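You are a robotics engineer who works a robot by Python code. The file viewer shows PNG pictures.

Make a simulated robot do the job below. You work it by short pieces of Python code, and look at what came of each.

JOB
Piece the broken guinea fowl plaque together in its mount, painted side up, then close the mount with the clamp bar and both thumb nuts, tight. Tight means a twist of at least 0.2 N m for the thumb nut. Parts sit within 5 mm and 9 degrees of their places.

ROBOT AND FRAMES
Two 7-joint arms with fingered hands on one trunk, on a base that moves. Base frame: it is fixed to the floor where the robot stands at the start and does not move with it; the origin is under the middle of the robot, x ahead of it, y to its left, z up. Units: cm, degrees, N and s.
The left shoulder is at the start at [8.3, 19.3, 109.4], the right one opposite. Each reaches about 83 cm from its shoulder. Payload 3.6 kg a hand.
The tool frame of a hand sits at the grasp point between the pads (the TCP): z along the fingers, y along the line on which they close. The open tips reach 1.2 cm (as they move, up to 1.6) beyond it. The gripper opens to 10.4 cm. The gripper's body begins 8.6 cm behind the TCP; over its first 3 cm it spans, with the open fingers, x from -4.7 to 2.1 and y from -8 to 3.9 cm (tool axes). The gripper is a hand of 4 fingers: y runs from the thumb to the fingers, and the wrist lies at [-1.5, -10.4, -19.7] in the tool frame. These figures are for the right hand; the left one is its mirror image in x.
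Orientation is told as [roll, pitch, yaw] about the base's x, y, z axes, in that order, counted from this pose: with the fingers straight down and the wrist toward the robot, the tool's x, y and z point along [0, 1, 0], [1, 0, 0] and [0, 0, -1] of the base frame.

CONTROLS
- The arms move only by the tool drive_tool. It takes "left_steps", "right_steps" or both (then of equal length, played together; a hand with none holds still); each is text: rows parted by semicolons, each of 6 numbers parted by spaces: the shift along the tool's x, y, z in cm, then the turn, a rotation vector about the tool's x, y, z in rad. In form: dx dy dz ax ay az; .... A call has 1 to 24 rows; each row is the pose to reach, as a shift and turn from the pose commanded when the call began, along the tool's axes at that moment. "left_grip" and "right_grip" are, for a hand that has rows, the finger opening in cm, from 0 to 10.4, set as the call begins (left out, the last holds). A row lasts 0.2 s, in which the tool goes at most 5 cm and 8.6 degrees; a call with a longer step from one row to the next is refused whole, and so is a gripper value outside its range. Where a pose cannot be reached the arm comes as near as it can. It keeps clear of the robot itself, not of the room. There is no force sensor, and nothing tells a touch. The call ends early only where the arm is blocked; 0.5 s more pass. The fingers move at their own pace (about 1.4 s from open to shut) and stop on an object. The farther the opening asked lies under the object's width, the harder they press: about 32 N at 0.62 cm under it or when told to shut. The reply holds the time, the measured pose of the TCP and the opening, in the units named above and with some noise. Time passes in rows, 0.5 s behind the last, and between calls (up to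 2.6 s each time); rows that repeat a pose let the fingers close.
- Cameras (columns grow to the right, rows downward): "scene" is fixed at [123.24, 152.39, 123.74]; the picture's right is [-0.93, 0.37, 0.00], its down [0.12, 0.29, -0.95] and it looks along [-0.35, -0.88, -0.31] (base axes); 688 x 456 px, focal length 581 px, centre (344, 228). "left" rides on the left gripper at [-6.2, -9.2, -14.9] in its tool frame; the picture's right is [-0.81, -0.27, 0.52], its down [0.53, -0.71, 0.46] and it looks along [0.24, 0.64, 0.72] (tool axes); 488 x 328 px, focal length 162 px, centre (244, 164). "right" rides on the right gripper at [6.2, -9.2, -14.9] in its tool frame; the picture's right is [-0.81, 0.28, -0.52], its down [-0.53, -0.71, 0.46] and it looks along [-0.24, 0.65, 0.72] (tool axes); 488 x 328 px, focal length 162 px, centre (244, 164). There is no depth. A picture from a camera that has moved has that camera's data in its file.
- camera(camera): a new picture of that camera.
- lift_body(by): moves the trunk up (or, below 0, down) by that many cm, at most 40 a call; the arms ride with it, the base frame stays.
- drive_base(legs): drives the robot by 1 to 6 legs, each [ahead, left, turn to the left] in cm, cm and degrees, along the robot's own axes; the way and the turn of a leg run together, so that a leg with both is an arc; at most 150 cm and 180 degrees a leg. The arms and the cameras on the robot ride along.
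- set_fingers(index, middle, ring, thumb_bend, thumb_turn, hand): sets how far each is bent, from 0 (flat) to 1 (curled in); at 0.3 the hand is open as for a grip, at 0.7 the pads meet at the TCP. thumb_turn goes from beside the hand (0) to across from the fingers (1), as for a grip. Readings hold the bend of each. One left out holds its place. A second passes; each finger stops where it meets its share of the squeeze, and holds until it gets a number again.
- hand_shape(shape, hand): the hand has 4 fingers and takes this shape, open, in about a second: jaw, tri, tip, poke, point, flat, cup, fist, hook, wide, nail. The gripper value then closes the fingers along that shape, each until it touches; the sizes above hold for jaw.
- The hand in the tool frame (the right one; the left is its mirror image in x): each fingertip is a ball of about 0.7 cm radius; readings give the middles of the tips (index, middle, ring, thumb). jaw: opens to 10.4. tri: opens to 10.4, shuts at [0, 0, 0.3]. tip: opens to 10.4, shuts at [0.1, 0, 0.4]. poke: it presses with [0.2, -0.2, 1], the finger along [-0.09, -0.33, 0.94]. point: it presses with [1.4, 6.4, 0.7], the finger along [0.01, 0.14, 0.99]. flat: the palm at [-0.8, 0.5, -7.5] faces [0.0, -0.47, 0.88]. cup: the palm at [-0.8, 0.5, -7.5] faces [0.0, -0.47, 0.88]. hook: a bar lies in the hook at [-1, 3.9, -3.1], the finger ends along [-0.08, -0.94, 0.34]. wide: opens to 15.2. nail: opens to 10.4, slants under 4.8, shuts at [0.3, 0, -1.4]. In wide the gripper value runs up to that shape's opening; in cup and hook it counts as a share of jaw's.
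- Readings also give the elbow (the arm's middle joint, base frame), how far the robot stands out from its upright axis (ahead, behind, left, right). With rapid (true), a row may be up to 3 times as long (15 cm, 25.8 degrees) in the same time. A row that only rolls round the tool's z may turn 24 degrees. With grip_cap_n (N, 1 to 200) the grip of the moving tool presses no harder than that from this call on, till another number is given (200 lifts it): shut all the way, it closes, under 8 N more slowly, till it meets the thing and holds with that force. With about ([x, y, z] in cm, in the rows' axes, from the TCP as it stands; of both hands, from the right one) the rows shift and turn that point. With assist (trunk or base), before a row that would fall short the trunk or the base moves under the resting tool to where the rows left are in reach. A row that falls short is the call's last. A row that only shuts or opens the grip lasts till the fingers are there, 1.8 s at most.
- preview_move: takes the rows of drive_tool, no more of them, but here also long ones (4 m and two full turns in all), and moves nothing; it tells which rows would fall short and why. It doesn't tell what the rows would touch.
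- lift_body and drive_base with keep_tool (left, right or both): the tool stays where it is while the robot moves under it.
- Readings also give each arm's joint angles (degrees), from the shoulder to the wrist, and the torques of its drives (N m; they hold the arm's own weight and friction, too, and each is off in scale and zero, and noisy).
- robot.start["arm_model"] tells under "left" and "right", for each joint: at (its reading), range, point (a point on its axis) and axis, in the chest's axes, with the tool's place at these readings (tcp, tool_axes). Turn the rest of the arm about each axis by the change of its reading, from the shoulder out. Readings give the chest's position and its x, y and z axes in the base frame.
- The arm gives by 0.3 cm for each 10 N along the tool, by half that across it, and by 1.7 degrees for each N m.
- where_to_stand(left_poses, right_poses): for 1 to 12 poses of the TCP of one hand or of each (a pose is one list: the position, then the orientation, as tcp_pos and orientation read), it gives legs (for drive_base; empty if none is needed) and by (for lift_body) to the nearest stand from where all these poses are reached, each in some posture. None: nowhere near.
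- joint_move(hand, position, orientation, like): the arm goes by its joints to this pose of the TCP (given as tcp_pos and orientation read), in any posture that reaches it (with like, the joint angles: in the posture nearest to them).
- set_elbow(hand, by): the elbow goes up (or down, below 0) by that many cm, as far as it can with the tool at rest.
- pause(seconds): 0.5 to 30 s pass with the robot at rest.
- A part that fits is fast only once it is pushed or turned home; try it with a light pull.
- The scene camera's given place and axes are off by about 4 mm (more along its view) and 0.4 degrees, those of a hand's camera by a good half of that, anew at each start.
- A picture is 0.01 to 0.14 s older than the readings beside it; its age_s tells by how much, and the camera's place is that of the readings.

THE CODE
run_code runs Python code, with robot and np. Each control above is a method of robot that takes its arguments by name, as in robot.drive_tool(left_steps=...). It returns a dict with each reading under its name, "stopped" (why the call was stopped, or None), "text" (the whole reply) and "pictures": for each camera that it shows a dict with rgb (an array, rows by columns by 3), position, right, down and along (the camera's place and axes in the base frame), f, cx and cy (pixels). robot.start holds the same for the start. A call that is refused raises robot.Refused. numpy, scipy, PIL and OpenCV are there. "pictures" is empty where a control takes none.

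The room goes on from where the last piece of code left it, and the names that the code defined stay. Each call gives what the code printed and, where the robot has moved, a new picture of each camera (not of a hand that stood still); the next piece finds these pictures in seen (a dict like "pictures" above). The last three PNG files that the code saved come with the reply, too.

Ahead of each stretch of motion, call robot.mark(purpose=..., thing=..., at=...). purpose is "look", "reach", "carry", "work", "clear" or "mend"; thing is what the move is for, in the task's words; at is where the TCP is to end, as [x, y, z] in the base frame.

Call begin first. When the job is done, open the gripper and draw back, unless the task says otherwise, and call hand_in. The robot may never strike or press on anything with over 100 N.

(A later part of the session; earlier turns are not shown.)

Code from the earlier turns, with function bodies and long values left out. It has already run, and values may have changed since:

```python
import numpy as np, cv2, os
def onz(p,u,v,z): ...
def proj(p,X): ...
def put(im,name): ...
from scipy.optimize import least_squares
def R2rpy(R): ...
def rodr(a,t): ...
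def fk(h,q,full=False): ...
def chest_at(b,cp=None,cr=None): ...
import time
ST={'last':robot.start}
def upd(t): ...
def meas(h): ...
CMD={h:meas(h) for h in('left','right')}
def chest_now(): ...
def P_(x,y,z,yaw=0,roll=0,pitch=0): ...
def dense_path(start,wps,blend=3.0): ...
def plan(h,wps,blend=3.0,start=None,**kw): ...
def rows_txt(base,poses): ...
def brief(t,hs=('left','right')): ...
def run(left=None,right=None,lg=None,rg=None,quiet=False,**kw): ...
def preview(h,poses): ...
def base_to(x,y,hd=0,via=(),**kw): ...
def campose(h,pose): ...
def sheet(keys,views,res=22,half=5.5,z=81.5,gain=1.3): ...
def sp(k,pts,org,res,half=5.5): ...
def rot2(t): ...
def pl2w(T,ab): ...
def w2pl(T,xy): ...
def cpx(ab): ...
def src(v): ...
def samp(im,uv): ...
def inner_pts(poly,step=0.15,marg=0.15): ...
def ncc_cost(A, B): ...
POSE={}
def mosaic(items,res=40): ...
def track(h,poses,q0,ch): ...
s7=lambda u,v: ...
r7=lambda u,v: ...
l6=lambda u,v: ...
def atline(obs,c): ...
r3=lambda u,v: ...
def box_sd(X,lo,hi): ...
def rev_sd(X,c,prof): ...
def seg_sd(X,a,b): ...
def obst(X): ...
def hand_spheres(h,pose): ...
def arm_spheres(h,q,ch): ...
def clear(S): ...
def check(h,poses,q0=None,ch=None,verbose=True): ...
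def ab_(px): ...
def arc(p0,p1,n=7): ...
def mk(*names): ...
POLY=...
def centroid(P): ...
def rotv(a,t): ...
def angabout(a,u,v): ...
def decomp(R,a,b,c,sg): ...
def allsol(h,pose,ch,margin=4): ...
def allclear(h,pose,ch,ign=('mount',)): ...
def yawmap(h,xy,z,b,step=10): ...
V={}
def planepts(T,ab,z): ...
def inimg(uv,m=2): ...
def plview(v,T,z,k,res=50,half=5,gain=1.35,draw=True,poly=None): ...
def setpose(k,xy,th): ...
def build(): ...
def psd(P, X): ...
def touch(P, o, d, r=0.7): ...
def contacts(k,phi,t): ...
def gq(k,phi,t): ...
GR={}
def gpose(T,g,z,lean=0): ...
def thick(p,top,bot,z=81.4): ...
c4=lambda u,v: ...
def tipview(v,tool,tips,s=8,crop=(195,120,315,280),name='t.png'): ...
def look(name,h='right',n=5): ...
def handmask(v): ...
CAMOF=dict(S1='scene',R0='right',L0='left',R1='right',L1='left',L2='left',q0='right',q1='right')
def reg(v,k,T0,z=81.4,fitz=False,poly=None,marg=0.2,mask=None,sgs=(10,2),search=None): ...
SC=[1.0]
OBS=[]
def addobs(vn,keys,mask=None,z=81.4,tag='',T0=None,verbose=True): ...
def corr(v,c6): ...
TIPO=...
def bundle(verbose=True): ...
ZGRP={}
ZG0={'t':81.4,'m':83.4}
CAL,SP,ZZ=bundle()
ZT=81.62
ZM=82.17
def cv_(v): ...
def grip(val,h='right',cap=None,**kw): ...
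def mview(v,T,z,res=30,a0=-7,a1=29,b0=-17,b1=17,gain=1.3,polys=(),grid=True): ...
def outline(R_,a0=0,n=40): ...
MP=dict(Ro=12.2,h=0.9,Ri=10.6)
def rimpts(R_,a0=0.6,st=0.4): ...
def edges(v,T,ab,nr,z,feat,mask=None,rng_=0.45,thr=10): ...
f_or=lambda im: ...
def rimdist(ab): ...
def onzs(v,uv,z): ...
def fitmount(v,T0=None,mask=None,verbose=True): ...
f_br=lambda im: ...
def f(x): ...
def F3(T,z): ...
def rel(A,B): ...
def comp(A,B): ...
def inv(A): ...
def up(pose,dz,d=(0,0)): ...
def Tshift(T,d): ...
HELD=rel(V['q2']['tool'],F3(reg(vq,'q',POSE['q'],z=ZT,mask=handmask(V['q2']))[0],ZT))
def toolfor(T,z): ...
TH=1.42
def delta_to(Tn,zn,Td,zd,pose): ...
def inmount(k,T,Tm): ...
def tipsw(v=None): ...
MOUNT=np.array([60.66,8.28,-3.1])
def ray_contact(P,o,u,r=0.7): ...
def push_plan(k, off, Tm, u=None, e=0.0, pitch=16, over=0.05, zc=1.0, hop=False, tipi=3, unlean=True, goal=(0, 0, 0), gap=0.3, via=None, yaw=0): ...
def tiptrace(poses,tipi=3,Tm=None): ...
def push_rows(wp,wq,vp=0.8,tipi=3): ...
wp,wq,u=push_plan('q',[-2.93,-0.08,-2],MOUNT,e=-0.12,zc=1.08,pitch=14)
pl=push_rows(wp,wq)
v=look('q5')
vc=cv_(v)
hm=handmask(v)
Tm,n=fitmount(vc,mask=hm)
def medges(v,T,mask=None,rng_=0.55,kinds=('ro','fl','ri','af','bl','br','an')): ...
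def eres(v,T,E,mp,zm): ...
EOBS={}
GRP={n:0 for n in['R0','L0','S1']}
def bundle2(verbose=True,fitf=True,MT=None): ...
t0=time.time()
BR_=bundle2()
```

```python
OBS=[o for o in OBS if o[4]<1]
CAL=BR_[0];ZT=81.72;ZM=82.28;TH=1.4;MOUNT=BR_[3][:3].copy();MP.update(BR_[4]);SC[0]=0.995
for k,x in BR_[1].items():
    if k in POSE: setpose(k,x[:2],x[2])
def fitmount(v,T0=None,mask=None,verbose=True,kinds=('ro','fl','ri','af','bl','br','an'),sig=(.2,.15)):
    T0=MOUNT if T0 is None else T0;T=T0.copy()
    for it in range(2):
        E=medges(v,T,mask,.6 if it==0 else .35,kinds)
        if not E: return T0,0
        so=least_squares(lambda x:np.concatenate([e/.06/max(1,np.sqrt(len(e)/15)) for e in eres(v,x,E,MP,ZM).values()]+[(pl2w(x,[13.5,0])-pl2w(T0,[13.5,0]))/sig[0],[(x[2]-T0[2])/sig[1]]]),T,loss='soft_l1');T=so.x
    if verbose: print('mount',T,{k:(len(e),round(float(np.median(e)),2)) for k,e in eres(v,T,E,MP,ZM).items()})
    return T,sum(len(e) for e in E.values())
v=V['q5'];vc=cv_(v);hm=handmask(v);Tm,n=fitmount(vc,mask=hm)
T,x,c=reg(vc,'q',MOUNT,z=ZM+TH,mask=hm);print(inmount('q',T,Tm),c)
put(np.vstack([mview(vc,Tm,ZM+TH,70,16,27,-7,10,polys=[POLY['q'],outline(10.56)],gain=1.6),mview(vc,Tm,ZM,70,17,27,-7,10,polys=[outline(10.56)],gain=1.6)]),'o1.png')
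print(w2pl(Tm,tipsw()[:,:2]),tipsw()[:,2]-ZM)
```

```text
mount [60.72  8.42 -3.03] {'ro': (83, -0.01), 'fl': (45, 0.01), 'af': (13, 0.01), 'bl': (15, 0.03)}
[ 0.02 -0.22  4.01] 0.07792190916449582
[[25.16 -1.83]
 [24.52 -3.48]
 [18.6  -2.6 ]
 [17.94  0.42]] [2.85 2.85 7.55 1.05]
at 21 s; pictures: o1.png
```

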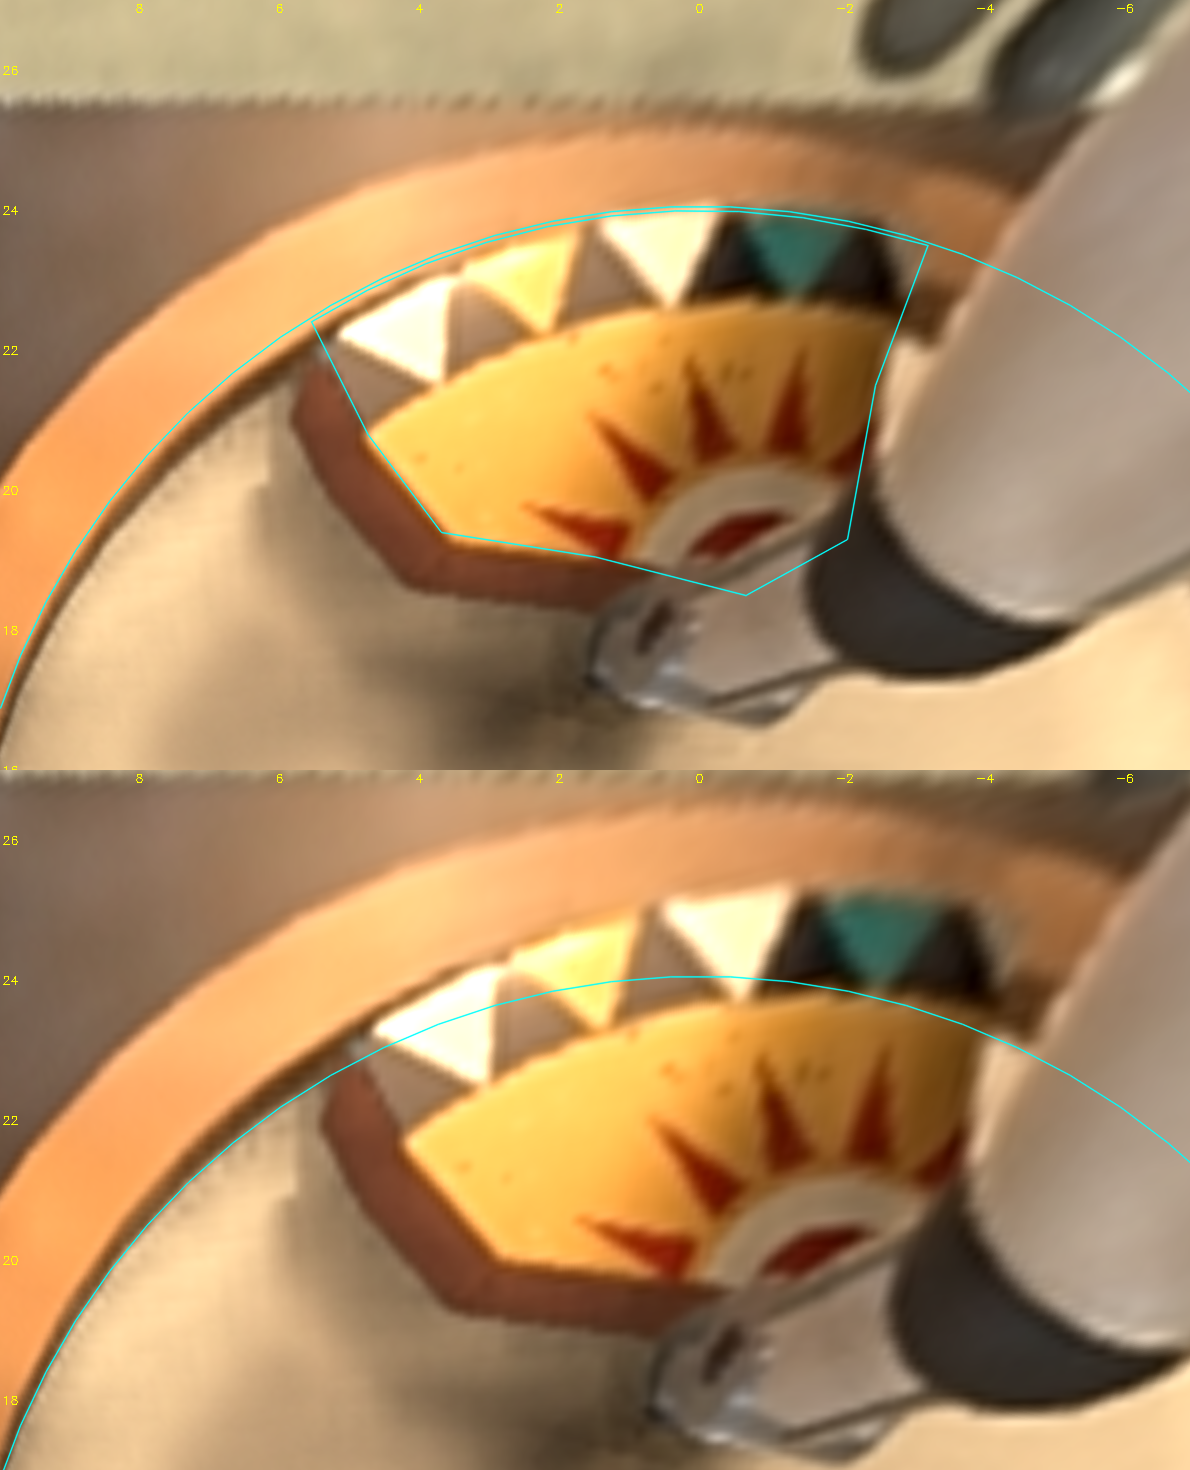

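```python
MOUNT=np.array([60.67,8.40,-3.08])
def thumb_path(pts,Tm,tipi=3,R=None,v=0.8,**kw):
    pc,Rc=CMD['right'];pm,Rm=meas('right');tl=np.array(ST['last']['right_fingertips'][tipi]);err=(pm+Rm@tl)-(pc+Rc@tl);R=Rc if R is None else R
    wp=[(np.r_[pl2w(Tm,p[:2]),ZM+p[2]]-err,R) for p in pts]
    return [(p-R_@tl,R_) for p,R_ in plan('right',wp,blend=.2,start=(pc+Rc@tl,Rc),v=v,v0=.6,v1=.25,acc=.3)]
pl=thumb_path([(17.85,1.0,1.05),(17.95,1.75,1.05),(18.58,2.1,1.05)],MOUNT,v=.6);pl+=[pl[-1]]
e=pl[-1];pl+=plan('right',[up(e,0.3,(-.4,0)),up(e,3.5,(-2.2,.5))],start=e,blend=.5,v0=.5)
tiptrace(pl);check('right',pl);print(preview('right',pl))
run(right=pl)
def status(name,keys,T0s={},show=None,res=45,verbose=True):
    global MOUNT
    v=look(name);CAMOF[name]='right';vc=cv_(v);hm=handmask(v);Tm,n=fitmount(vc,mask=hm,kinds=KINDS);out={}
    for k in keys:
        o=T0s.get(k,OFF.get(k,(0,0,0)));T,x,c=reg(vc,k,offT(k,o,Tm),z=ZM+TH,mask=hm);out[k]=(inmount(k,T,Tm),c);print(k,out[k][0],round(c,3))
    if show: put(mview(vc,Tm,ZM+TH,res,*show,polys=[POLY[k] for k in keys]+[outline(10.56)],gain=1.6),'o1.png')
    return Tm,out
def offT(k,o,Tm):
    c=centroid(POLY[k]);th=Tm[2]+o[2];return np.r_[pl2w(Tm,c+np.array(o[:2]))-rot2(th)@c,th]
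OFF={};KINDS=('ro','fl','ri','af','bl','br','an')
Tm,o=status('q6','q',show=(14,28,-10,12))
```

```text
[[17.9, 1.0, 0.8], [25.2, -1.3, 2.6], [24.5, -2.9, 2.6]]
[[18.0, 1.6, 0.8], [25.2, -0.7, 2.6], [24.6, -2.3, 2.6]]
[[18.4, 1.9, 0.8], [25.6, -0.4, 2.6], [24.9, -2.0, 2.6]]
[[18.6, 2.1, 0.8], [25.9, -0.2, 2.6], [25.2, -1.8, 2.6]]
[[18.6, 2.1, 0.8], [25.9, -0.2, 2.6], [25.2, -1.8, 2.6]]
[[18.0, 2.1, 1.5], [25.2, -0.2, 3.3], [24.6, -1.8, 3.3]]
[[17.1, 2.3, 3.1], [24.3, 0.0, 4.9], [23.7, -1.6, 4.9]]
[[16.4, 2.4, 4.3], [23.6, 0.2, 6.1], [23.0, -1.5, 6.1]]
check right rows 8 ikerr 0.01 minclear (2.8, 'mount', 8) row 0 end (6.3, 'mount', 8) q [ 103.   63.  -77.  119. -151.   83.  -96.] elbow [ 48.  -8. 105.]
every row is in reach
right fingertips at the last pose, as now bent (base frame): [[84.3, 7.4, 88.5], [83.5, 5.8, 88.5], [77.6, 7.0, 93.3], [77.2, 10.0, 86.7]]
right [80.57, 8.22, 87.91] [-0.1, -14.2, -27.1] open 6.24 elbow [47.57, -8.03, 104.91] q [102.6, 62.7, -76.3, 118.9, -150.8, 83.7, -95.9] err [ 0.02 -0.03  0.04]
t 23.4 base [23.82, 37.89, -0.6] chest [30.18, 37.71, 110.97] stopped None
mount [60.59  8.34 -3.13] {'ro': (98, -0.01), 'fl': (48, -0.02), 'ri': (12, -0.03), 'af': (13, 0.0), 'bl': (27, 0.02)}
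q [ 0.33 -0.05  0.02] 0.04
at 23 s; pictures: scene, right, o1.png
```

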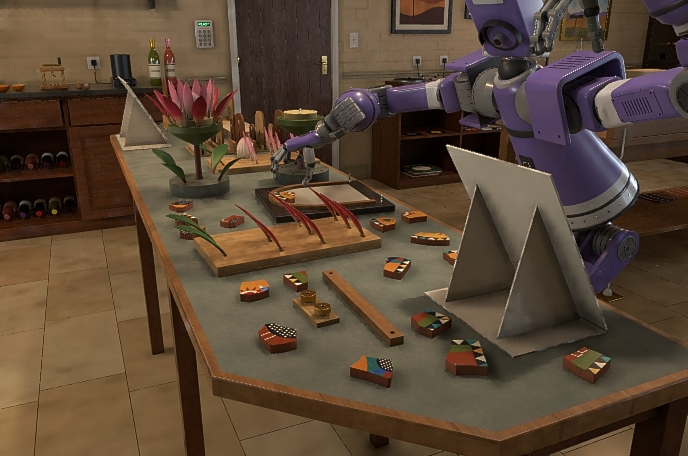

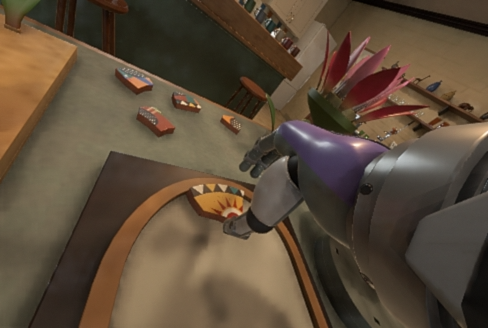

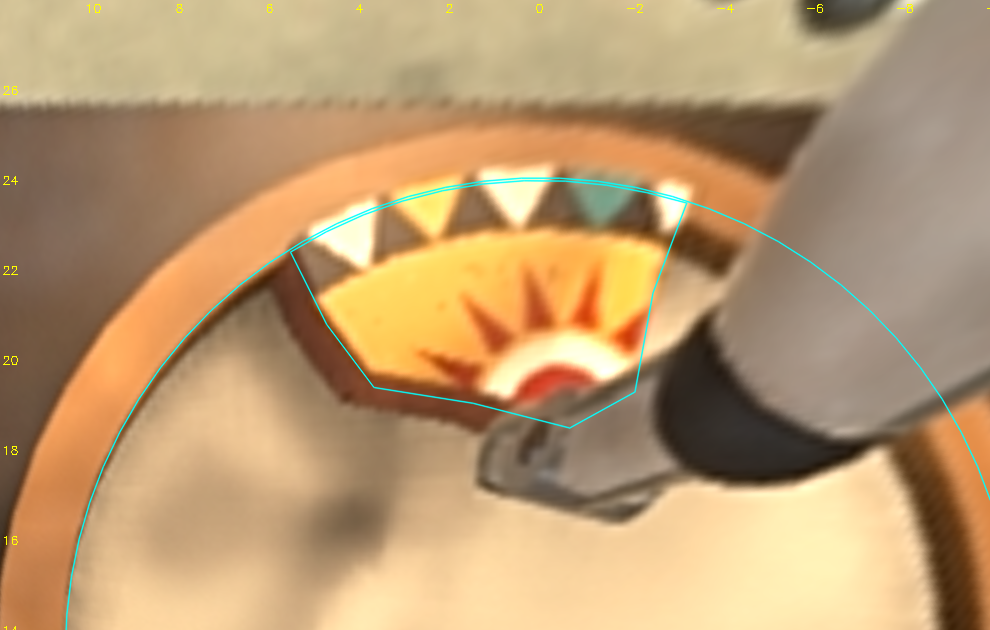

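```python
OFF['q']=o['q'][0];PLACED=['q']
CH_P2=np.array([6.42,-0.1,110.97]);CH_R2=np.array([[0.8416,0,-0.5401],[0,1,0],[0.5401,0,0.8416]]).T
def nfeas(pose,b,cf=-1,h='right',cmin=2.0):
    Q,El,c=allclear(h,pose,chest_at(b,CH_P2,CH_R2))
    if len(Q)==0: return 0
    ok=(Q[:,5]*cf>0)&(c>cmin)&(Q[:,1]>-12)&(El[:,2]>95)&(Q[:,3]>22)&(Q[:,3]<139)
    return int(ok.sum())
def getg(k,phi): return [x for x in GR[k] if x['phi']==phi][0]
CAND=dict(c=[-36,144],d=[-114,66],a=[-12,-96,78,162],g=[-30,54,-114,150],b=[6,-168,-96,84],o=[-156,-90,-18,30,90],e=[-84,-6,96,-180],m=[-138,-30,60,150],i=[-114,-18,60,156],n=[-96,0,96,174],h=[-108,-66,-6,96,144],p=[-114,-12,66,168],j=[-180,-90,0,84],k=[-90,-6,90,174],l=[-102,-6,78,174],f=[-96,-12,90,168])
STANDS=[(x,y,hd) for x in(14,20,27,34,40,44) for y in(36,44,52,60,68,76) for hd in(-20,0,15,30)]
t0=time.time();FE={}
for k in 'cdabe':
    for phi in CAND[k]:
        g=getg(k,phi);pk=gpose(POSE[k],g,81.6);pc=gpose(Tshift(MOUNT,[-2.5,0]),g,83.6)
        FE[k,phi]={b:(nfeas(pk,b),nfeas(pc,b)) for b in STANDS if b[0]<=27 and b[1]<=60}
        best=sorted(FE[k,phi].items(),key=lambda a:-min(a[1]))[:7]
        print(k,phi,round(g['cost']),'pick',round(R2rpy(pk[1])[2]),[(b,n) for b,n in best if min(n)>1])
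print(time.time()-t0)
```

```text
c -36 8 pick 61 [((14, 60, 30), (23, 68)), ((14, 36, 30), (16, 41)), ((14, 44, 15), (16, 39)), ((14, 44, 30), (16, 43)), ((14, 52, 15), (16, 44)), ((14, 60, 0), (16, 59)), ((20, 60, 0), (16, 45))]
c 144 6 pick -119 []
d -114 11 pick 71 [((14, 44, 30), (16, 27)), ((14, 52, 30), (16, 32)), ((14, 60, 15), (16, 40)), ((14, 60, 30), (16, 40)), ((20, 44, 30), (16, 25)), ((20, 52, 15), (16, 21)), ((20, 60, 0), (16, 22))]
d 66 10 pick -109 []
a -12 4 pick 3 [((14, 52, -20), (16, 17)), ((14, 60, -20), (16, 39)), ((14, 60, 0), (15, 42)), ((20, 60, -20), (15, 23)), ((14, 36, -20), (14, 16)), ((14, 44, -20), (14, 16)), ((20, 36, -20), (14, 15))]
a -96 15 pick -81 [((14, 60, 0), (11, 48)), ((14, 60, 15), (10, 47)), ((27, 36, 15), (10, 11)), ((20, 36, 15), (8, 12)), ((20, 60, -20), (8, 30)), ((27, 36, 0), (8, 8)), ((14, 52, 0), (7, 38))]
a 78 12 pick 93 [((20, 52, 30), (29, 45)), ((27, 60, 15), (28, 41)), ((14, 52, 30), (26, 48)), ((27, 60, 30), (26, 43)), ((20, 52, 15), (23, 38)), ((27, 60, 0), (23, 36)), ((14, 44, 30), (20, 50))]
a 162 9 pick 177 [((27, 60, 30), (29, 18)), ((20, 36, 30), (17, 24)), ((20, 44, 30), (17, 21)), ((14, 36, 30), (16, 18)), ((20, 36, 15), (16, 23)), ((20, 44, 15), (16, 22)), ((20, 52, 30), (27, 16))]
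b 6 13 pick 93 [((27, 52, 30), (30, 45)), ((27, 60, 30), (29, 60)), ((14, 60, 30), (27, 71)), ((27, 60, 15), (24, 57)), ((20, 60, 30), (23, 66)), ((14, 52, 15), (22, 49)), ((14, 60, 0), (22, 61))]
b -168 11 pick -81 [((27, 36, 30), (8, 19)), ((27, 44, 15), (8, 16)), ((27, 36, 15), (6, 19)), ((27, 60, 0), (6, 35)), ((20, 52, 15), (2, 27))]
b -96 22 pick -9 [((14, 60, 30), (38, 64)), ((14, 60, 15), (22, 59)), ((14, 60, 0), (18, 54)), ((14, 36, 30), (16, 32)), ((14, 44, 15), (16, 32)), ((14, 52, 0), (16, 43)), ((14, 52, 15), (16, 41))]
b 84 23 pick 171 []
e -84 15 pick -37 []
e -6 15 pick 41 [((14, 60, 30), (20, 50)), ((14, 60, 15), (19, 41)), ((14, 44, 30), (18, 38)), ((14, 52, 30), (18, 42)), ((14, 60, -20), (18, 20)), ((14, 36, 15), (17, 17)), ((14, 44, 0), (17, 19))]
e 96 13 pick 143 [((14, 44, 30), (27, 33)), ((14, 52, 30), (25, 41)), ((14, 60, 30), (25, 36)), ((14, 60, 15), (21, 39)), ((20, 52, 30), (20, 26)), ((20, 36, 30), (19, 21)), ((20, 44, 15), (19, 18))]
e -180 11 pick -133 [((27, 60, 30), (12, 16)), ((20, 60, 30), (10, 17)), ((27, 44, 30), (9, 26)), ((27, 52, 15), (8, 23)), ((27, 60, 15), (8, 16)), ((20, 52, 30), (7, 18)), ((27, 52, 30), (7, 20))]
8.16588282585144
at 23 s; pictures: none, as the robot has not moved
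```

```python
BN=(19,59,12)
def ride(pose,b0,b1):
    A=F3(b0,0);B=F3(b1,0);return comp(B,comp(inv(A),pose))
b0=ST['last']['robot x, y, heading'];chN=chest_at(BN,CH_P2,CH_R2)
for k,phi in[('c',-36),('d',-114),('a',78),('a',-12),('b',6),('e',-6)]:
    g=getg(k,phi);print(k,phi,nfeas(gpose(POSE[k],g,81.6),BN),nfeas(gpose(Tshift(MOUNT,[-2.5,0]),g,83.6),BN))
g=getg('c',-36);gp=gpose(POSE['c'],g,81.6);print(g['tips'],g['ang'],g['t'])
Bp=up(gp,15)
Q,El,c=allclear('right',Bp,chN);ok=Q[:,5]<0
for q,e,cc in list(zip(Q[ok],El[ok],c[ok]))[::2]: print(q.round(),e.round(),round(cc,1))
```

```text
c -36 0 45
d -114 15 31
a 78 22 0
a -12 0 43
b 6 14 59
e -6 17 39
[[17.74 -3.18]
 [23.01 -5.89]
 [21.96 -7.33]] [ 2.  5. -5.] 0.9000000000000006
at 23 s; pictures: none, as the robot has not moved
```

```python
Q,El,sw=allsol('right',gp,chN,margin=-400);print(sw,len(Q))
for q,e in zip(Q,El):
    if q[5]<0 and e[2]>100 and -30<q[1]<150 and abs(q[2])<150: print(q.round(),e.round())
```

```text
(array([ 30.95,  41.75, 109.89]), array([ 55.56,  37.32, 101.32])) 240
[ -5. 148. -10. 139. -56. -22. 157.] [ 52.  29. 129.]
[ -4. 142.  -8. 139. -47. -17. 146.] [ 52.  26. 128.]
[ -3. 137.  -6. 139. -33. -13. 129.] [ 51.  24. 127.]
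[ -2. 131.  -4. 139.  -9. -11. 104.] [ 50.  22. 125.]
[ -2. 126.  -1. 139.  18. -12.  74.] [ 49.  20. 123.]
[ -2. 121.   1. 139.  38. -14.  52.] [ 48.  18. 121.]
[ -3. 115.   4. 139.  51. -19.  37.] [ 47.  16. 119.]
[ -4. 110.   8. 139.  58. -23.  28.] [ 46.  15. 117.]
[ -8. 105.  14. 139.  62. -28.  21.] [ 45.  14. 115.]
[-17.  99.  25. 139.  65. -33.  16.] [ 44.  13. 112.]
[-45.  95.  56. 139.  67. -39.  12.] [ 43.  13. 109.]
[-109.   95.  123.  139.   68.  -44.    9.] [ 42.  12. 107.]
[ 148.  -26.  137.  139.  -64.  -85. -162.] [ 55.  59. 120.]
[ 152.  -22.  142.  139.  -65.  -80. -164.] [ 55.  57. 122.]
[ 155.  -18.  145.  139.  -66.  -74. -167.] [ 55.  55. 124.]
[ 158.  -13.  149.  139.  -67.  -69. -169.] [ 56.  53. 126.]
[ 135.   85. -124.  139.   67.  -39.   12.] [ 43.  13. 109.]
[ 71.  85. -57. 139.  68. -44.   9.] [ 42.  12. 107.]
[ 42.  81. -26. 139.  68. -49.   6.] [ 41.  13. 104.]
[ 33.  76. -14. 139.  68. -55.   3.] [ 40.  13. 101.]
at 23 s; pictures: none, as the robot has not moved
```

```python
def nfeas(pose,b,cf=-1,h='right',cmin=2.0):
    Q,El,c=allclear(h,pose,chest_at(b,CH_P2,CH_R2))
    if len(Q)==0: return 0
    ok=(Q[:,5]*cf>0)&(c>cmin)&(Q[:,1]>-12)&(Q[:,1]<90)&(El[:,2]>94)&(Q[:,3]>26)&(Q[:,3]<138)
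    return int(ok.sum())
res=[]
for b in [(x,y,hd) for x in(8,11,14,17,20) for y in(40,44,48,52,56,60) for hd in(0,8,16,24,32)]:
    r_={}
    for k,phis in[('c',[-36]),('d',[-114]),('a',[-12,78,-96]),('b',[6]),('e',[-6,96])]:
        r_[k]=max((min(nfeas(gpose(POSE[k],getg(k,phi),81.6),b),nfeas(gpose(Tshift(MOUNT,[-2.5,0]),getg(k,phi),83.6),b)),phi) for phi in phis)
    res.append((min(x[0] for x in r_.values()),sum(x[0] for x in r_.values()),b,r_))
res.sort(key=lambda a:(-a[0],-a[1]))
for r_ in res[:14]: print(r_)
```

```text
(10, 62, (8, 40, 16), {'c': (12, -36), 'd': (15, -114), 'a': (10, 78), 'b': (13, 6), 'e': (12, -6)})
(10, 58, (11, 40, 8), {'c': (13, -36), 'd': (11, -114), 'a': (11, 78), 'b': (13, 6), 'e': (10, -6)})
(9, 71, (8, 56, 24), {'c': (9, -36), 'd': (10, -114), 'a': (19, -12), 'b': (21, 6), 'e': (12, -6)})
(9, 58, (11, 44, 8), {'c': (12, -36), 'd': (15, -114), 'a': (10, 78), 'b': (12, 6), 'e': (9, -6)})
(8, 66, (11, 60, 16), {'c': (8, -36), 'd': (10, -114), 'a': (16, -12), 'b': (20, 6), 'e': (12, -6)})
(8, 62, (8, 40, 24), {'c': (11, -36), 'd': (13, -114), 'a': (8, 78), 'b': (15, 6), 'e': (15, -6)})
(8, 55, (11, 40, 16), {'c': (12, -36), 'd': (14, -114), 'a': (8, 78), 'b': (11, 6), 'e': (10, -6)})
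(8, 55, (14, 44, 0), {'c': (13, -36), 'd': (8, -114), 'a': (11, 78), 'b': (13, 6), 'e': (10, -6)})
(8, 54, (14, 48, 8), {'c': (11, -36), 'd': (13, -114), 'a': (8, 78), 'b': (11, 6), 'e': (11, -6)})
(8, 50, (14, 44, 8), {'c': (12, -36), 'd': (9, -114), 'a': (8, 78), 'b': (11, 6), 'e': (10, -6)})
(7, 60, (8, 40, 32), {'c': (8, -36), 'd': (12, -114), 'a': (7, 78), 'b': (19, 6), 'e': (14, -6)})
(7, 60, (11, 48, 32), {'c': (7, -36), 'd': (10, -114), 'a': (7, 78), 'b': (15, 6), 'e': (21, 96)})
(7, 58, (14, 48, 24), {'c': (7, -36), 'd': (11, -114), 'a': (7, 78), 'b': (12, 6), 'e': (21, 96)})
(7, 57, (8, 44, 32), {'c': (7, -36), 'd': (11, -114), 'a': (7, 78), 'b': (19, 6), 'e': (13, -6)})
at 23 s; pictures: none, as the robot has not moved
```

```python
BN=(12,44,10);chN=chest_at(BN,CH_P2,CH_R2)
def jsim(qa,qb,ch,n=30,h='right'):
    cp,cr=ch;Qs=np.linspace(qa,qb,n);Pp=np.array([cr@fk(h,q)[0]+cp for q in Qs]);dev=seg_sd(Pp,Pp[0],Pp[-1]+1e-6)
    cl=min(clear(arm_spheres(h,q,ch)[0]) for q in Qs)
    return dev.max(),min(Pp[0,2],Pp[-1,2])-Pp[:,2].min(),cl,Pp
for dz in(9,14):
  Bp=up(gp,dz);Q,El,c=allclear('right',Bp,chN);ok=(Q[:,5]<0)&(Q[:,1]<88)&(El[:,2]>99)
  for q,e,cc in list(zip(Q[ok],El[ok],c[ok]))[::2]: print(dz,q.round(),e.round(),round(cc,1))
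Bp=up(gp,9);Q,El,c=allclear('right',Bp,chN);ok=(Q[:,5]<0)&(Q[:,1]<80)&(El[:,2]>101);QB=Q[ok]
for A in[P_(78,12,99,-20,0,-14),P_(80,10,103,-10,0,-35),P_(80,12,103,10,0,-40),P_(78,14,108,10,0,-55),P_(76,16,106,20,0,-45)]:
    pl=plan('right',[A]);Qa,E,cl=check('right',pl)
    rs=sorted([(jsim(Qa[-1],qb,chN)[:3],qb.round().tolist()) for qb in QB[::2]]);print('   ',ride(A,b0,BN)[0],rs[0])
```

```text
9 [ 165.   34. -140.  122.   83.  -21.   40.] [ 47.  15. 126.] 14.0
9 [ 155.   41. -128.  122.   81.  -32.   36.] [ 48.  12. 122.] 14.0
9 [ 143.   46. -114.  122.   78.  -42.   33.] [ 49.  10. 117.] 14.0
9 [129.  49. -97. 122.  75. -53.  29.] [ 49.   9. 112.] 14.0
9 [114.  48. -79. 122.  72. -63.  26.] [ 49.   9. 107.] 14.0
9 [100.  45. -62. 122.  69. -73.  22.] [ 49.  10. 102.] 12.6
14 [ 162.   41. -126.  122.   94.  -35.   27.] [ 47.  11. 124.] 17.5
14 [ 150.   46. -111.  122.   89.  -46.   28.] [ 48.  10. 120.] 17.5
14 [135.  48. -94. 122.  84. -56.  27.] [ 49.   9. 115.] 17.5
14 [120.  48. -76. 122.  80. -67.  25.] [ 50.  10. 110.] 17.5
14 [107.  44. -60. 122.  75. -78.  23.] [ 50.  11. 105.] 15.1
14 [ 96.  38. -47. 122.  70. -88.  20.] [ 50.  13. 100.] 10.7
check right rows 5 ikerr 0.0 minclear (8.3, 'mount', 8) row 0 end (11.0, 'A', 13) q [ 115.   62.  -69.  126. -135.   94. -105.] elbow [ 48.  -8. 109.]
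    [70.02 28.52 99.  ] ((np.float64(21.128315877572764), np.float64(0.0), (12.4, 'petals', 7)), [165.0, 34.0, -140.0, 122.0, 83.0, -21.0, 40.0])
check right rows 6 ikerr 0.0 minclear (8.0, 'mount', 8) row 0 end (14.4, 'A', 11) q [ 111.   73.  -70.  133. -154.   73. -106.] elbow [ 43. -11. 109.]
    [ 72.35  26.92 103.  ] ((np.float64(18.68016263691219), np.float64(0.0), (12.9, 'table', 7)), [165.0, 34.0, -140.0, 122.0, 83.0, -21.0, 40.0])
check right rows 8 ikerr 0.0 minclear (7.4, 'mount', 8) row 0 end (13.7, 'A', 10) q [ 107.   82.  -71.  130. -153.   41. -113.] elbow [ 38. -12. 109.]
    [ 71.98  28.89 103.  ] ((np.float64(18.077097130945177), np.float64(0.0), (12.9, 'table', 7)), [165.0, 34.0, -140.0, 122.0, 83.0, -21.0, 40.0])
check right rows 9 ikerr 0.03 minclear (7.5, 'mount', 8) row 0 end (14.1, 'A', 11) q [  50.   65.   -5.  139. -161.   47. -126.] elbow [ 38. -10.  98.]
    [ 69.65  30.48 108.  ] ((np.float64(22.540554222956196), np.float64(0.0), (11.4, 'mount', 13)), [100.0, 45.0, -62.0, 122.0, 69.0, -73.0, 22.0])
check right rows 9 ikerr 0.0 minclear (7.5, 'mount', 8) row 0 end (16.1, 'A', 10) q [ 108.   87.  -69.  137. -152.   32. -113.] elbow [ 36. -13. 110.]
    [ 67.32  32.08 106.  ] ((np.float64(18.101954976313063), np.float64(0.0), (12.9, 'table', 7)), [165.0, 34.0, -140.0, 122.0, 83.0, -21.0, 40.0])
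at 23 s; pictures: none, as the robot has not moved
```

```python
A=P_(80,11,101,-2,0,-36);pl=plan('right',[up(CMD['right'],5,(-1,1)),A],blend=4);Qa,E,cl=check('right',pl);print(preview('right',pl))
for qb in([140,47,-100,120,82,-35,28],[140,47,-100,120,82,-45,28],[135,48,-94,122,70,-40,20],[135,48,-94,122,50,-40,30]):
    d=jsim(Qa[-1],np.array(qb,float),chN);p,R=fk('right',qb);print(qb,d[:3],chN[1]@p+chN[0],R2rpy(chN[1]@R));print(d[3][::5].round().tolist())
```

```text
check right rows 7 ikerr 0.0 minclear (8.6, 'mount', 8) row 0 end (13.7, 'A', 11) q [ 107.   77.  -71.  133. -157.   60. -107.] elbow [ 41. -11. 108.]
every row is in reach
right fingertips at the last pose, as now bent (base frame): [[83.3, 11.8, 103.0], [83.3, 10.0, 103.0], [76.1, 8.7, 105.2], [77.0, 11.1, 98.6]]
[140, 47, -100, 120, 82, -35, 28] (np.float64(15.818050600088766), np.float64(1.2146077205240857), (13.4, 'petals', 7)) [60.46 53.05 99.49] [  3.04 -16.91  64.9 ]
[[72.0, 28.0, 101.0], [64.0, 42.0, 99.0], [58.0, 50.0, 107.0], [60.0, 52.0, 115.0], [66.0, 53.0, 113.0], [66.0, 53.0, 105.0]]
[140, 47, -100, 120, 82, -45, 28] (np.float64(19.1751233523549), np.float64(0.0), (13.5, 'petals', 7)) [60.92 50.02 97.15] [-0.14 -8.01 62.24]
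[[72.0, 28.0, 101.0], [63.0, 42.0, 100.0], [58.0, 50.0, 108.0], [62.0, 52.0, 116.0], [68.0, 52.0, 113.0], [68.0, 51.0, 104.0]]
[135, 48, -94, 122, 70, -40, 20] (np.float64(17.222311248786102), np.float64(1.0479233796898768), (13.6, 'petals', 7)) [62.67 52.02 99.65] [-14.44 -17.43  75.04]
[[72.0, 28.0, 101.0], [64.0, 42.0, 100.0], [58.0, 50.0, 108.0], [60.0, 52.0, 116.0], [66.0, 52.0, 115.0], [68.0, 52.0, 107.0]]
[135, 48, -94, 122, 50, -40, 30] (np.float64(15.326670258000794), np.float64(2.032589011811723), (13.7, 'petals', 7)) [ 67.04  51.86 102.48] [-26.73 -23.44  74.37]
[[72.0, 28.0, 101.0], [65.0, 41.0, 100.0], [59.0, 49.0, 107.0], [60.0, 52.0, 116.0], [66.0, 52.0, 117.0], [70.0, 52.0, 110.0]]
at 23 s; pictures: scene
```

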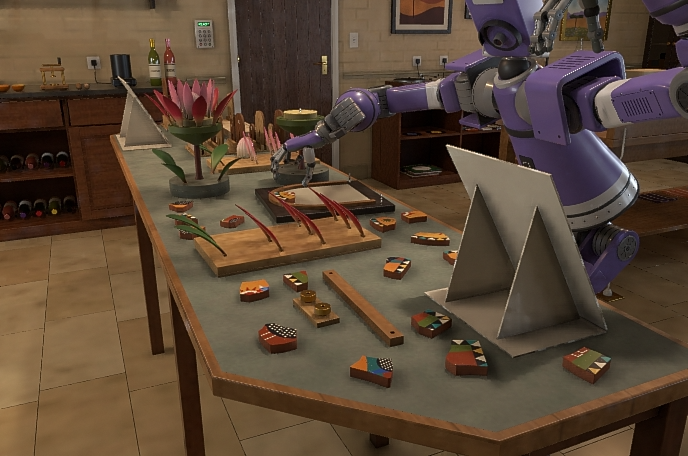

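```python
robot.mark(purpose='clear',thing='top shard of the plaque',at=A[0].round(1).tolist())
run(right=pl,rg=6.2 and None)
robot.mark(purpose='reach',thing='upper right border shard',at=gp[0].round(1).tolist())
base_to(*BN)
qb=[140,47,-100,120,82,-39,28];cp,cr=chest_now();p,R=fk('right',qb);pw=cr@p+cp;Rw=cr@R
d=jsim(np.array(ST['last']['right_joint angles']),np.array(qb,float),chest_now());print(d[:3],pw)
assert d[2][0]>8
t=upd(robot.joint_move(hand='right',position=pw.round(2).tolist(),orientation=R2rpy(Rw).round(2).tolist(),like=qb));CMD['right']=(pw,Rw);brief(t);print(t['text'][:300])
```

```text
right [80.12, 11.04, 101.05] [-0.1, -36.1, -1.7] open 6.24 elbow [40.92, -11.51, 107.84] q [105.8, 76.9, -69.4, 132.8, -157.0, 60.3, -106.9] err [0.12 0.04 0.05]
t 25.3 base [23.82, 37.89, -0.6] chest [30.18, 37.72, 110.97] stopped None
left [37.96, 91.65, 122.11] [0.2, -0.4, 10.3] open 10.35 elbow [13.93, 94.84, 116.34] q [11.9, 97.4, 84.8, 100.0, 98.8, -115.2, 19.4] err [0. 0. 0.]
right [72.14, 27.64, 100.97] [0.0, -36.1, 8.5] open 6.24 elbow [37.55, -1.15, 108.17] q [105.8, 76.9, -69.4, 132.8, -157.0, 60.3, -106.9] err [0. 0. 0.]
t 27.1 base [12.34, 43.91, 9.9] chest [18.18, 44.81, 111.0] stopped None
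(np.float64(17.297455561462826), np.float64(0.03935894689378472), (13.6, 'petals', 7)) [60.52 51.58 98.51]
left [37.95, 91.61, 121.94] [0.1, -0.2, 10.4] open 10.35 elbow [13.93, 94.84, 116.34] q [11.8, 97.4, 84.8, 100.0, 98.7, -115.2, 19.4] err [-0.01 -0.04 -0.17]
right [60.64, 51.47, 98.44] [2.0, -13.1, 63.8] open 6.2 elbow [48.96, 9.34, 115.64] q [138.1, 47.4, -97.8, 119.9, 82.4, -40.4, 26.8] err [ 0.12 -0.11 -0.07]
t 32.5 base [12.31, 43.92, 9.9] chest [18.09, 44.97, 111.04] stopped None
time: 32.5
left_tcp_pos: [37.95, 91.61, 121.94]
left_orientation: [0.1, -0.2, 10.4]
left_opening: 10.35
left_shape: jaw
left_bend: [0.3, 0.3, 0.3, 0.3, 0.97]
left_fingertips: [[-0.64, 5.79, 0.3], [1.02, 5.88, 0.42], [2.78, 5.99, 0.03], [0.01, -5.93, 0.24]]
left_joint angles: [11.8, 97.4, 84.8, 100.0
at 33 s; pictures: scene, right, left
```

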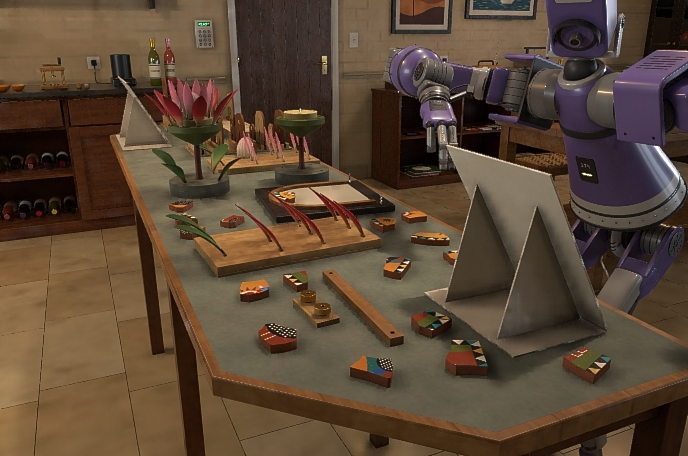

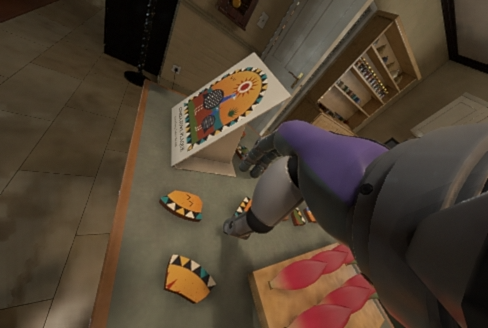

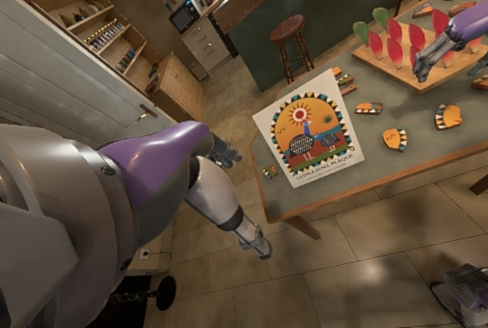

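```python
v=look('c0');CAMOF['c0']='right';vc=cv_(v);hm=handmask(v)
ims=[]
for k in'cd':
    old=pl2w(POSE[k],centroid(POLY[k]));T,x,c=reg(vc,k,POSE[k],z=ZT,mask=hm);print(k,x,c,'old',old,POSE[k][2]);POSE[k]=T;ims.append(plview(vc,T,ZT,k,60,5.5))
put(np.hstack(ims),'o1.png')
def densify(P,st=.25):
    out=[]
    for a,b in zip(P,np.roll(P,-1,0)): n=max(1,int(np.linalg.norm(b-a)/st));out+=[a+(b-a)*i/n for i in range(n)]
    return np.array(out)
def free(X,placed):
    d=np.where(X[:,0]>-0.1,10.55-rimdist(X),np.hypot(np.maximum(10.55-np.abs(X[:,1]),0),X[:,0]))
    d=np.minimum(d,np.hypot(X[:,0]+1.3,np.abs(X[:,1])-12.4)-.35)
    for j in placed: d=np.minimum(d,psd(POLY[j],X)[0])
    return d
def gapto(k,d,placed):
    Pk=POLY[k]+d;m=free(densify(Pk),placed).min()
    for j in placed: m=min(m,psd(Pk,POLY[j])[0].min())
    return m
def opentips(g,extra=0.8):
    y=g['y'];x=np.array([-y[1],y[0]]);si=(g['tips']-g['mid'])@y;hw=np.abs(si).max()+extra/2
    return np.array([g['mid']-hw*y,g['mid']+hw*y+.9*x,g['mid']+hw*y-.9*x]),2*hw-1.45
def setdown_opts(k,g,placed,verbose=True):
    tips,op=opentips(g);y=g['y'];ex=np.r_[tips,tips+.3*np.array([-y,y,y])];c=centroid(POLY[k]);out=[]
    for a in range(-70,71,5):
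        u=rot2(a)@[1,0]
        pen=min(gapto(k,-s_*u,placed) for s_ in(.3,.6,1,1.5,2,3))
        if pen<-0.06: continue
        for s_ in np.arange(1,7,.1):
            if free(ex-s_*u,placed).min()>0.95 and gapto(k,-s_*u,placed)>0.3: break
        else: continue
        ball,ang=ray_contact(POLY[k],c,u);out.append((a,round(s_,1),round(gapto(k,-u,placed),2),round(ang),round(free(ball[None],placed)[0]-.7,1),round((c-s_*u)[0],1)))
    if verbose: print(k,g['phi'],'open',round(op,1),'(dir,s,gap@1,contact angle,thumb room,centre a)',[tuple(float(z) for z in o) for o in out])
    return out
setdown_opts('c',getg('c',-36),['q']);setdown_opts('d',getg('d',-114),['q','c']);
```

```text
c [60.13 46.68 96.61 81.72] 0.02019246974505362 old [60.18 46.7 ] 96.50636700008229
d [  59.42   59.36 -174.82   81.72] 0.024068349161318503 old [59.5  59.36] -174.94769387032792
c -36 open 5.2 (dir,s,gap@1,contact angle,thumb room,centre a) [(-10.0, 3.9, 0.01, -31.0, 3.5, 15.7), (-5.0, 3.1, 0.09, -36.0, 3.9, 16.5), (0.0, 3.4, 0.18, -41.0, 3.8, 16.2), (5.0, 3.9, 0.26, -20.0, 3.5, 15.7)]
d -114 open 6.1 (dir,s,gap@1,contact angle,thumb room,centre a) [(15.0, 4.9, 0.2, 11.0, 4.1, 12.9), (20.0, 4.0, 0.11, 6.0, 4.4, 13.9), (25.0, 3.5, 0.03, 1.0, 4.7, 14.5)]
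at 33 s; pictures: o1.png
```

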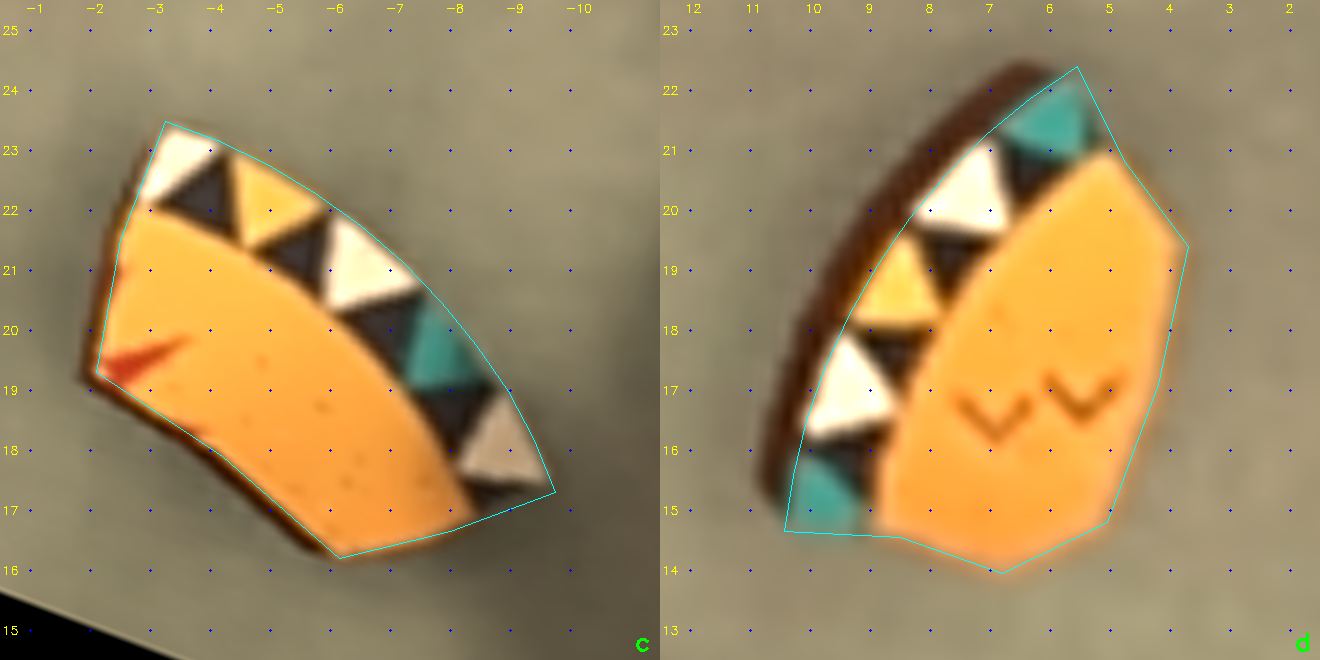

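```python
for phi in(-36,-40,-44):
    for t_ in(0,.3):
        g=gq('c',phi,t_);print(phi,t_,round(g['cost']),g['ang'],round(g['w'],2))
g=gq('c',-40,0.15);G={'c':g};setdown_opts('c',g,['q'])
ZG=81.55
def pick(k,g,via=(),pre=3.0,lean=0,dz=0,extra=1.5,dry=False,name=None):
    global HELD,GP
    GP=gpose(POSE[k],g,ZG+dz,lean);_,op=opentips(g,extra)
    a=plan('right',list(via)+[(GP[0]-GP[1][:,2]*pre,GP[1]),GP],blend=1.8,v1=.5,acc=1.3)
    Q,E,cl=check('right',a);print(preview('right',a).split('\n')[0],'open',round(op,1))
    if dry: return a
    run(right=a,rg=round(min(op,10.4),2));grip(0,cap=14,quiet=True)
    return held(k,name or k+'g')
def held(k,name):
    global HELD
    v=look(name);CAMOF[name]='right';vc=cv_(v);T,x,c=reg(vc,k,POSE[k],z=ZT,mask=handmask(v))
    print('in hand',x,round(c,3),'moved',x[:2]-pl2w(POSE[k],centroid(POLY[k])),round(x[2]-POSE[k][2],1),'opening',ST['last']['right_opening'],'tips z',tipsw()[[3,0,1],2]-ZT+TH);brief(None,['right'])
    HELD=rel(v['tool'],F3(T,ZT));put(tipview(v,v['tool'],v['tips'],5,(160,120,320,280)),'t.png');return T
pick('c',g,dry=True);
```

```text
-36 0 10 [ -5.   0. -10.] 4.41
-36 0.3 11 [  2.   0. -10.] 4.41
-40 0 9 [-1.  4. -6.] 4.38
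-40 0.3 10 [ 6.  4. -6.] 4.41
-44 0 14 [10.  3. -2.] 4.4
-44 0.3 14 [10.  8. -2.] 4.44
c -40 open 5.2 (dir,s,gap@1,contact angle,thumb room,centre a) [(-10.0, 3.9, 0.01, -31.0, 3.5, 15.7), (-5.0, 3.5, 0.09, -36.0, 3.9, 16.1), (0.0, 4.0, 0.18, -41.0, 3.8, 15.6), (5.0, 4.9, 0.26, -20.0, 3.5, 14.7)]
check right rows 7 ikerr 0.02 minclear (3.8, 'table', 7) row 6 end (3.8, 'table', 7) q [ 124.   46. -109.  119.   58.  -43.   41.] elbow [ 50.  10. 110.]
every row is in reach open 5.9
at 33 s; pictures: scene
```

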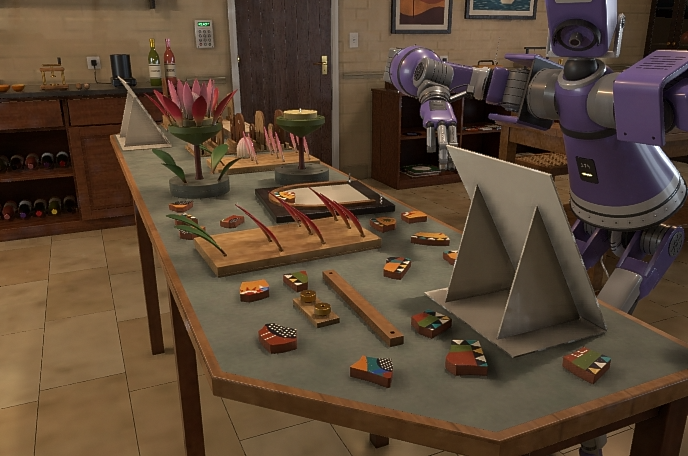

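```python
def pick(k,g,via=(),pre=3.0,lean=0,dz=0,extra=1.5,dry=False,name=None):
    global HELD,GP
    GP=gpose(POSE[k],g,ZG+dz,lean);_,op=opentips(g,extra)
    a=plan('right',list(via)+[(GP[0]-GP[1][:,2]*pre,GP[1]),GP],blend=1.8,v1=.5,acc=1.3)
    Q,E,cl=check('right',a);pv=preview('right',a).split('\n')[0];print(pv,'open',round(op,1))
    if dry: return a
    assert 'every row' in pv
    cur=ST['last']['right_opening']
    robot.mark(purpose='reach',thing=NAME[k],at=GP[0].round(1).tolist())
    run(right=a,rg=None if -0.2<cur-op<0.8 else round(min(max(op,cur+.4) if op>cur else op,10.4),2));grip(0,cap=14,quiet=True)
    return held(k,name or k+'g')
NAME=dict(q='top shard',c='upper right border shard',d='upper left border shard (two flying birds)',a='shard with the left half of the sun',g="shard with the right half of the sun and the fowl's head",b='right border shard with the aloe',o="shard with the big fowl's back",e="left border shard with the big fowl's tail",m="shard with the big fowl's neck",i="shard with the small fowl's back",n="right border shard with the small fowl's tail",h="shard with the big fowl's belly and legs",p="shard with the small fowl's legs",j='lower left corner shard',k='lower right corner shard',l="bottom shard with the big fowl's feet",f='last bottom shard')
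T=pick('c',g)
```

```text
check right rows 7 ikerr 0.02 minclear (3.8, 'table', 7) row 6 end (3.8, 'table', 7) q [ 124.   46. -109.  119.   58.  -43.   41.] elbow [ 50.  10. 110.]
every row is in reach open 5.9
right [60.03, 46.76, 81.74] [-0.1, -0.2, 56.9] open 6.2 elbow [49.93, 9.98, 109.69] q [123.2, 46.2, -108.4, 119.5, 57.0, -42.9, 40.9] err [0.03 0.01 0.19]
t 34.3 base [12.31, 43.92, 9.9] chest [18.13, 44.99, 111.33] stopped None
tips [[0.97, 2.43, 0.41], [-0.86, 2.46, 0.42], [-2.5, -0.65, -6.14], [0.03, -2.77, 0.34]]
in hand [60.14 46.83 96.9  81.72] 0.038 moved [0.01 0.15] 0.3 opening 3.79 tips z [1.06 1.01 1.  ]
right [60.01, 46.76, 81.73] [-0.1, -0.3, 56.8] open 3.79 elbow [49.86, 9.94, 109.5] q [123.1, 46.2, -108.4, 119.6, 56.9, -43.0, 40.9] err [0.01 0.01 0.18]
t 36.2 base [12.31, 43.92, 9.9] chest [18.13, 44.99, 111.33] stopped None
at 36 s; pictures: scene, right, t.png
```

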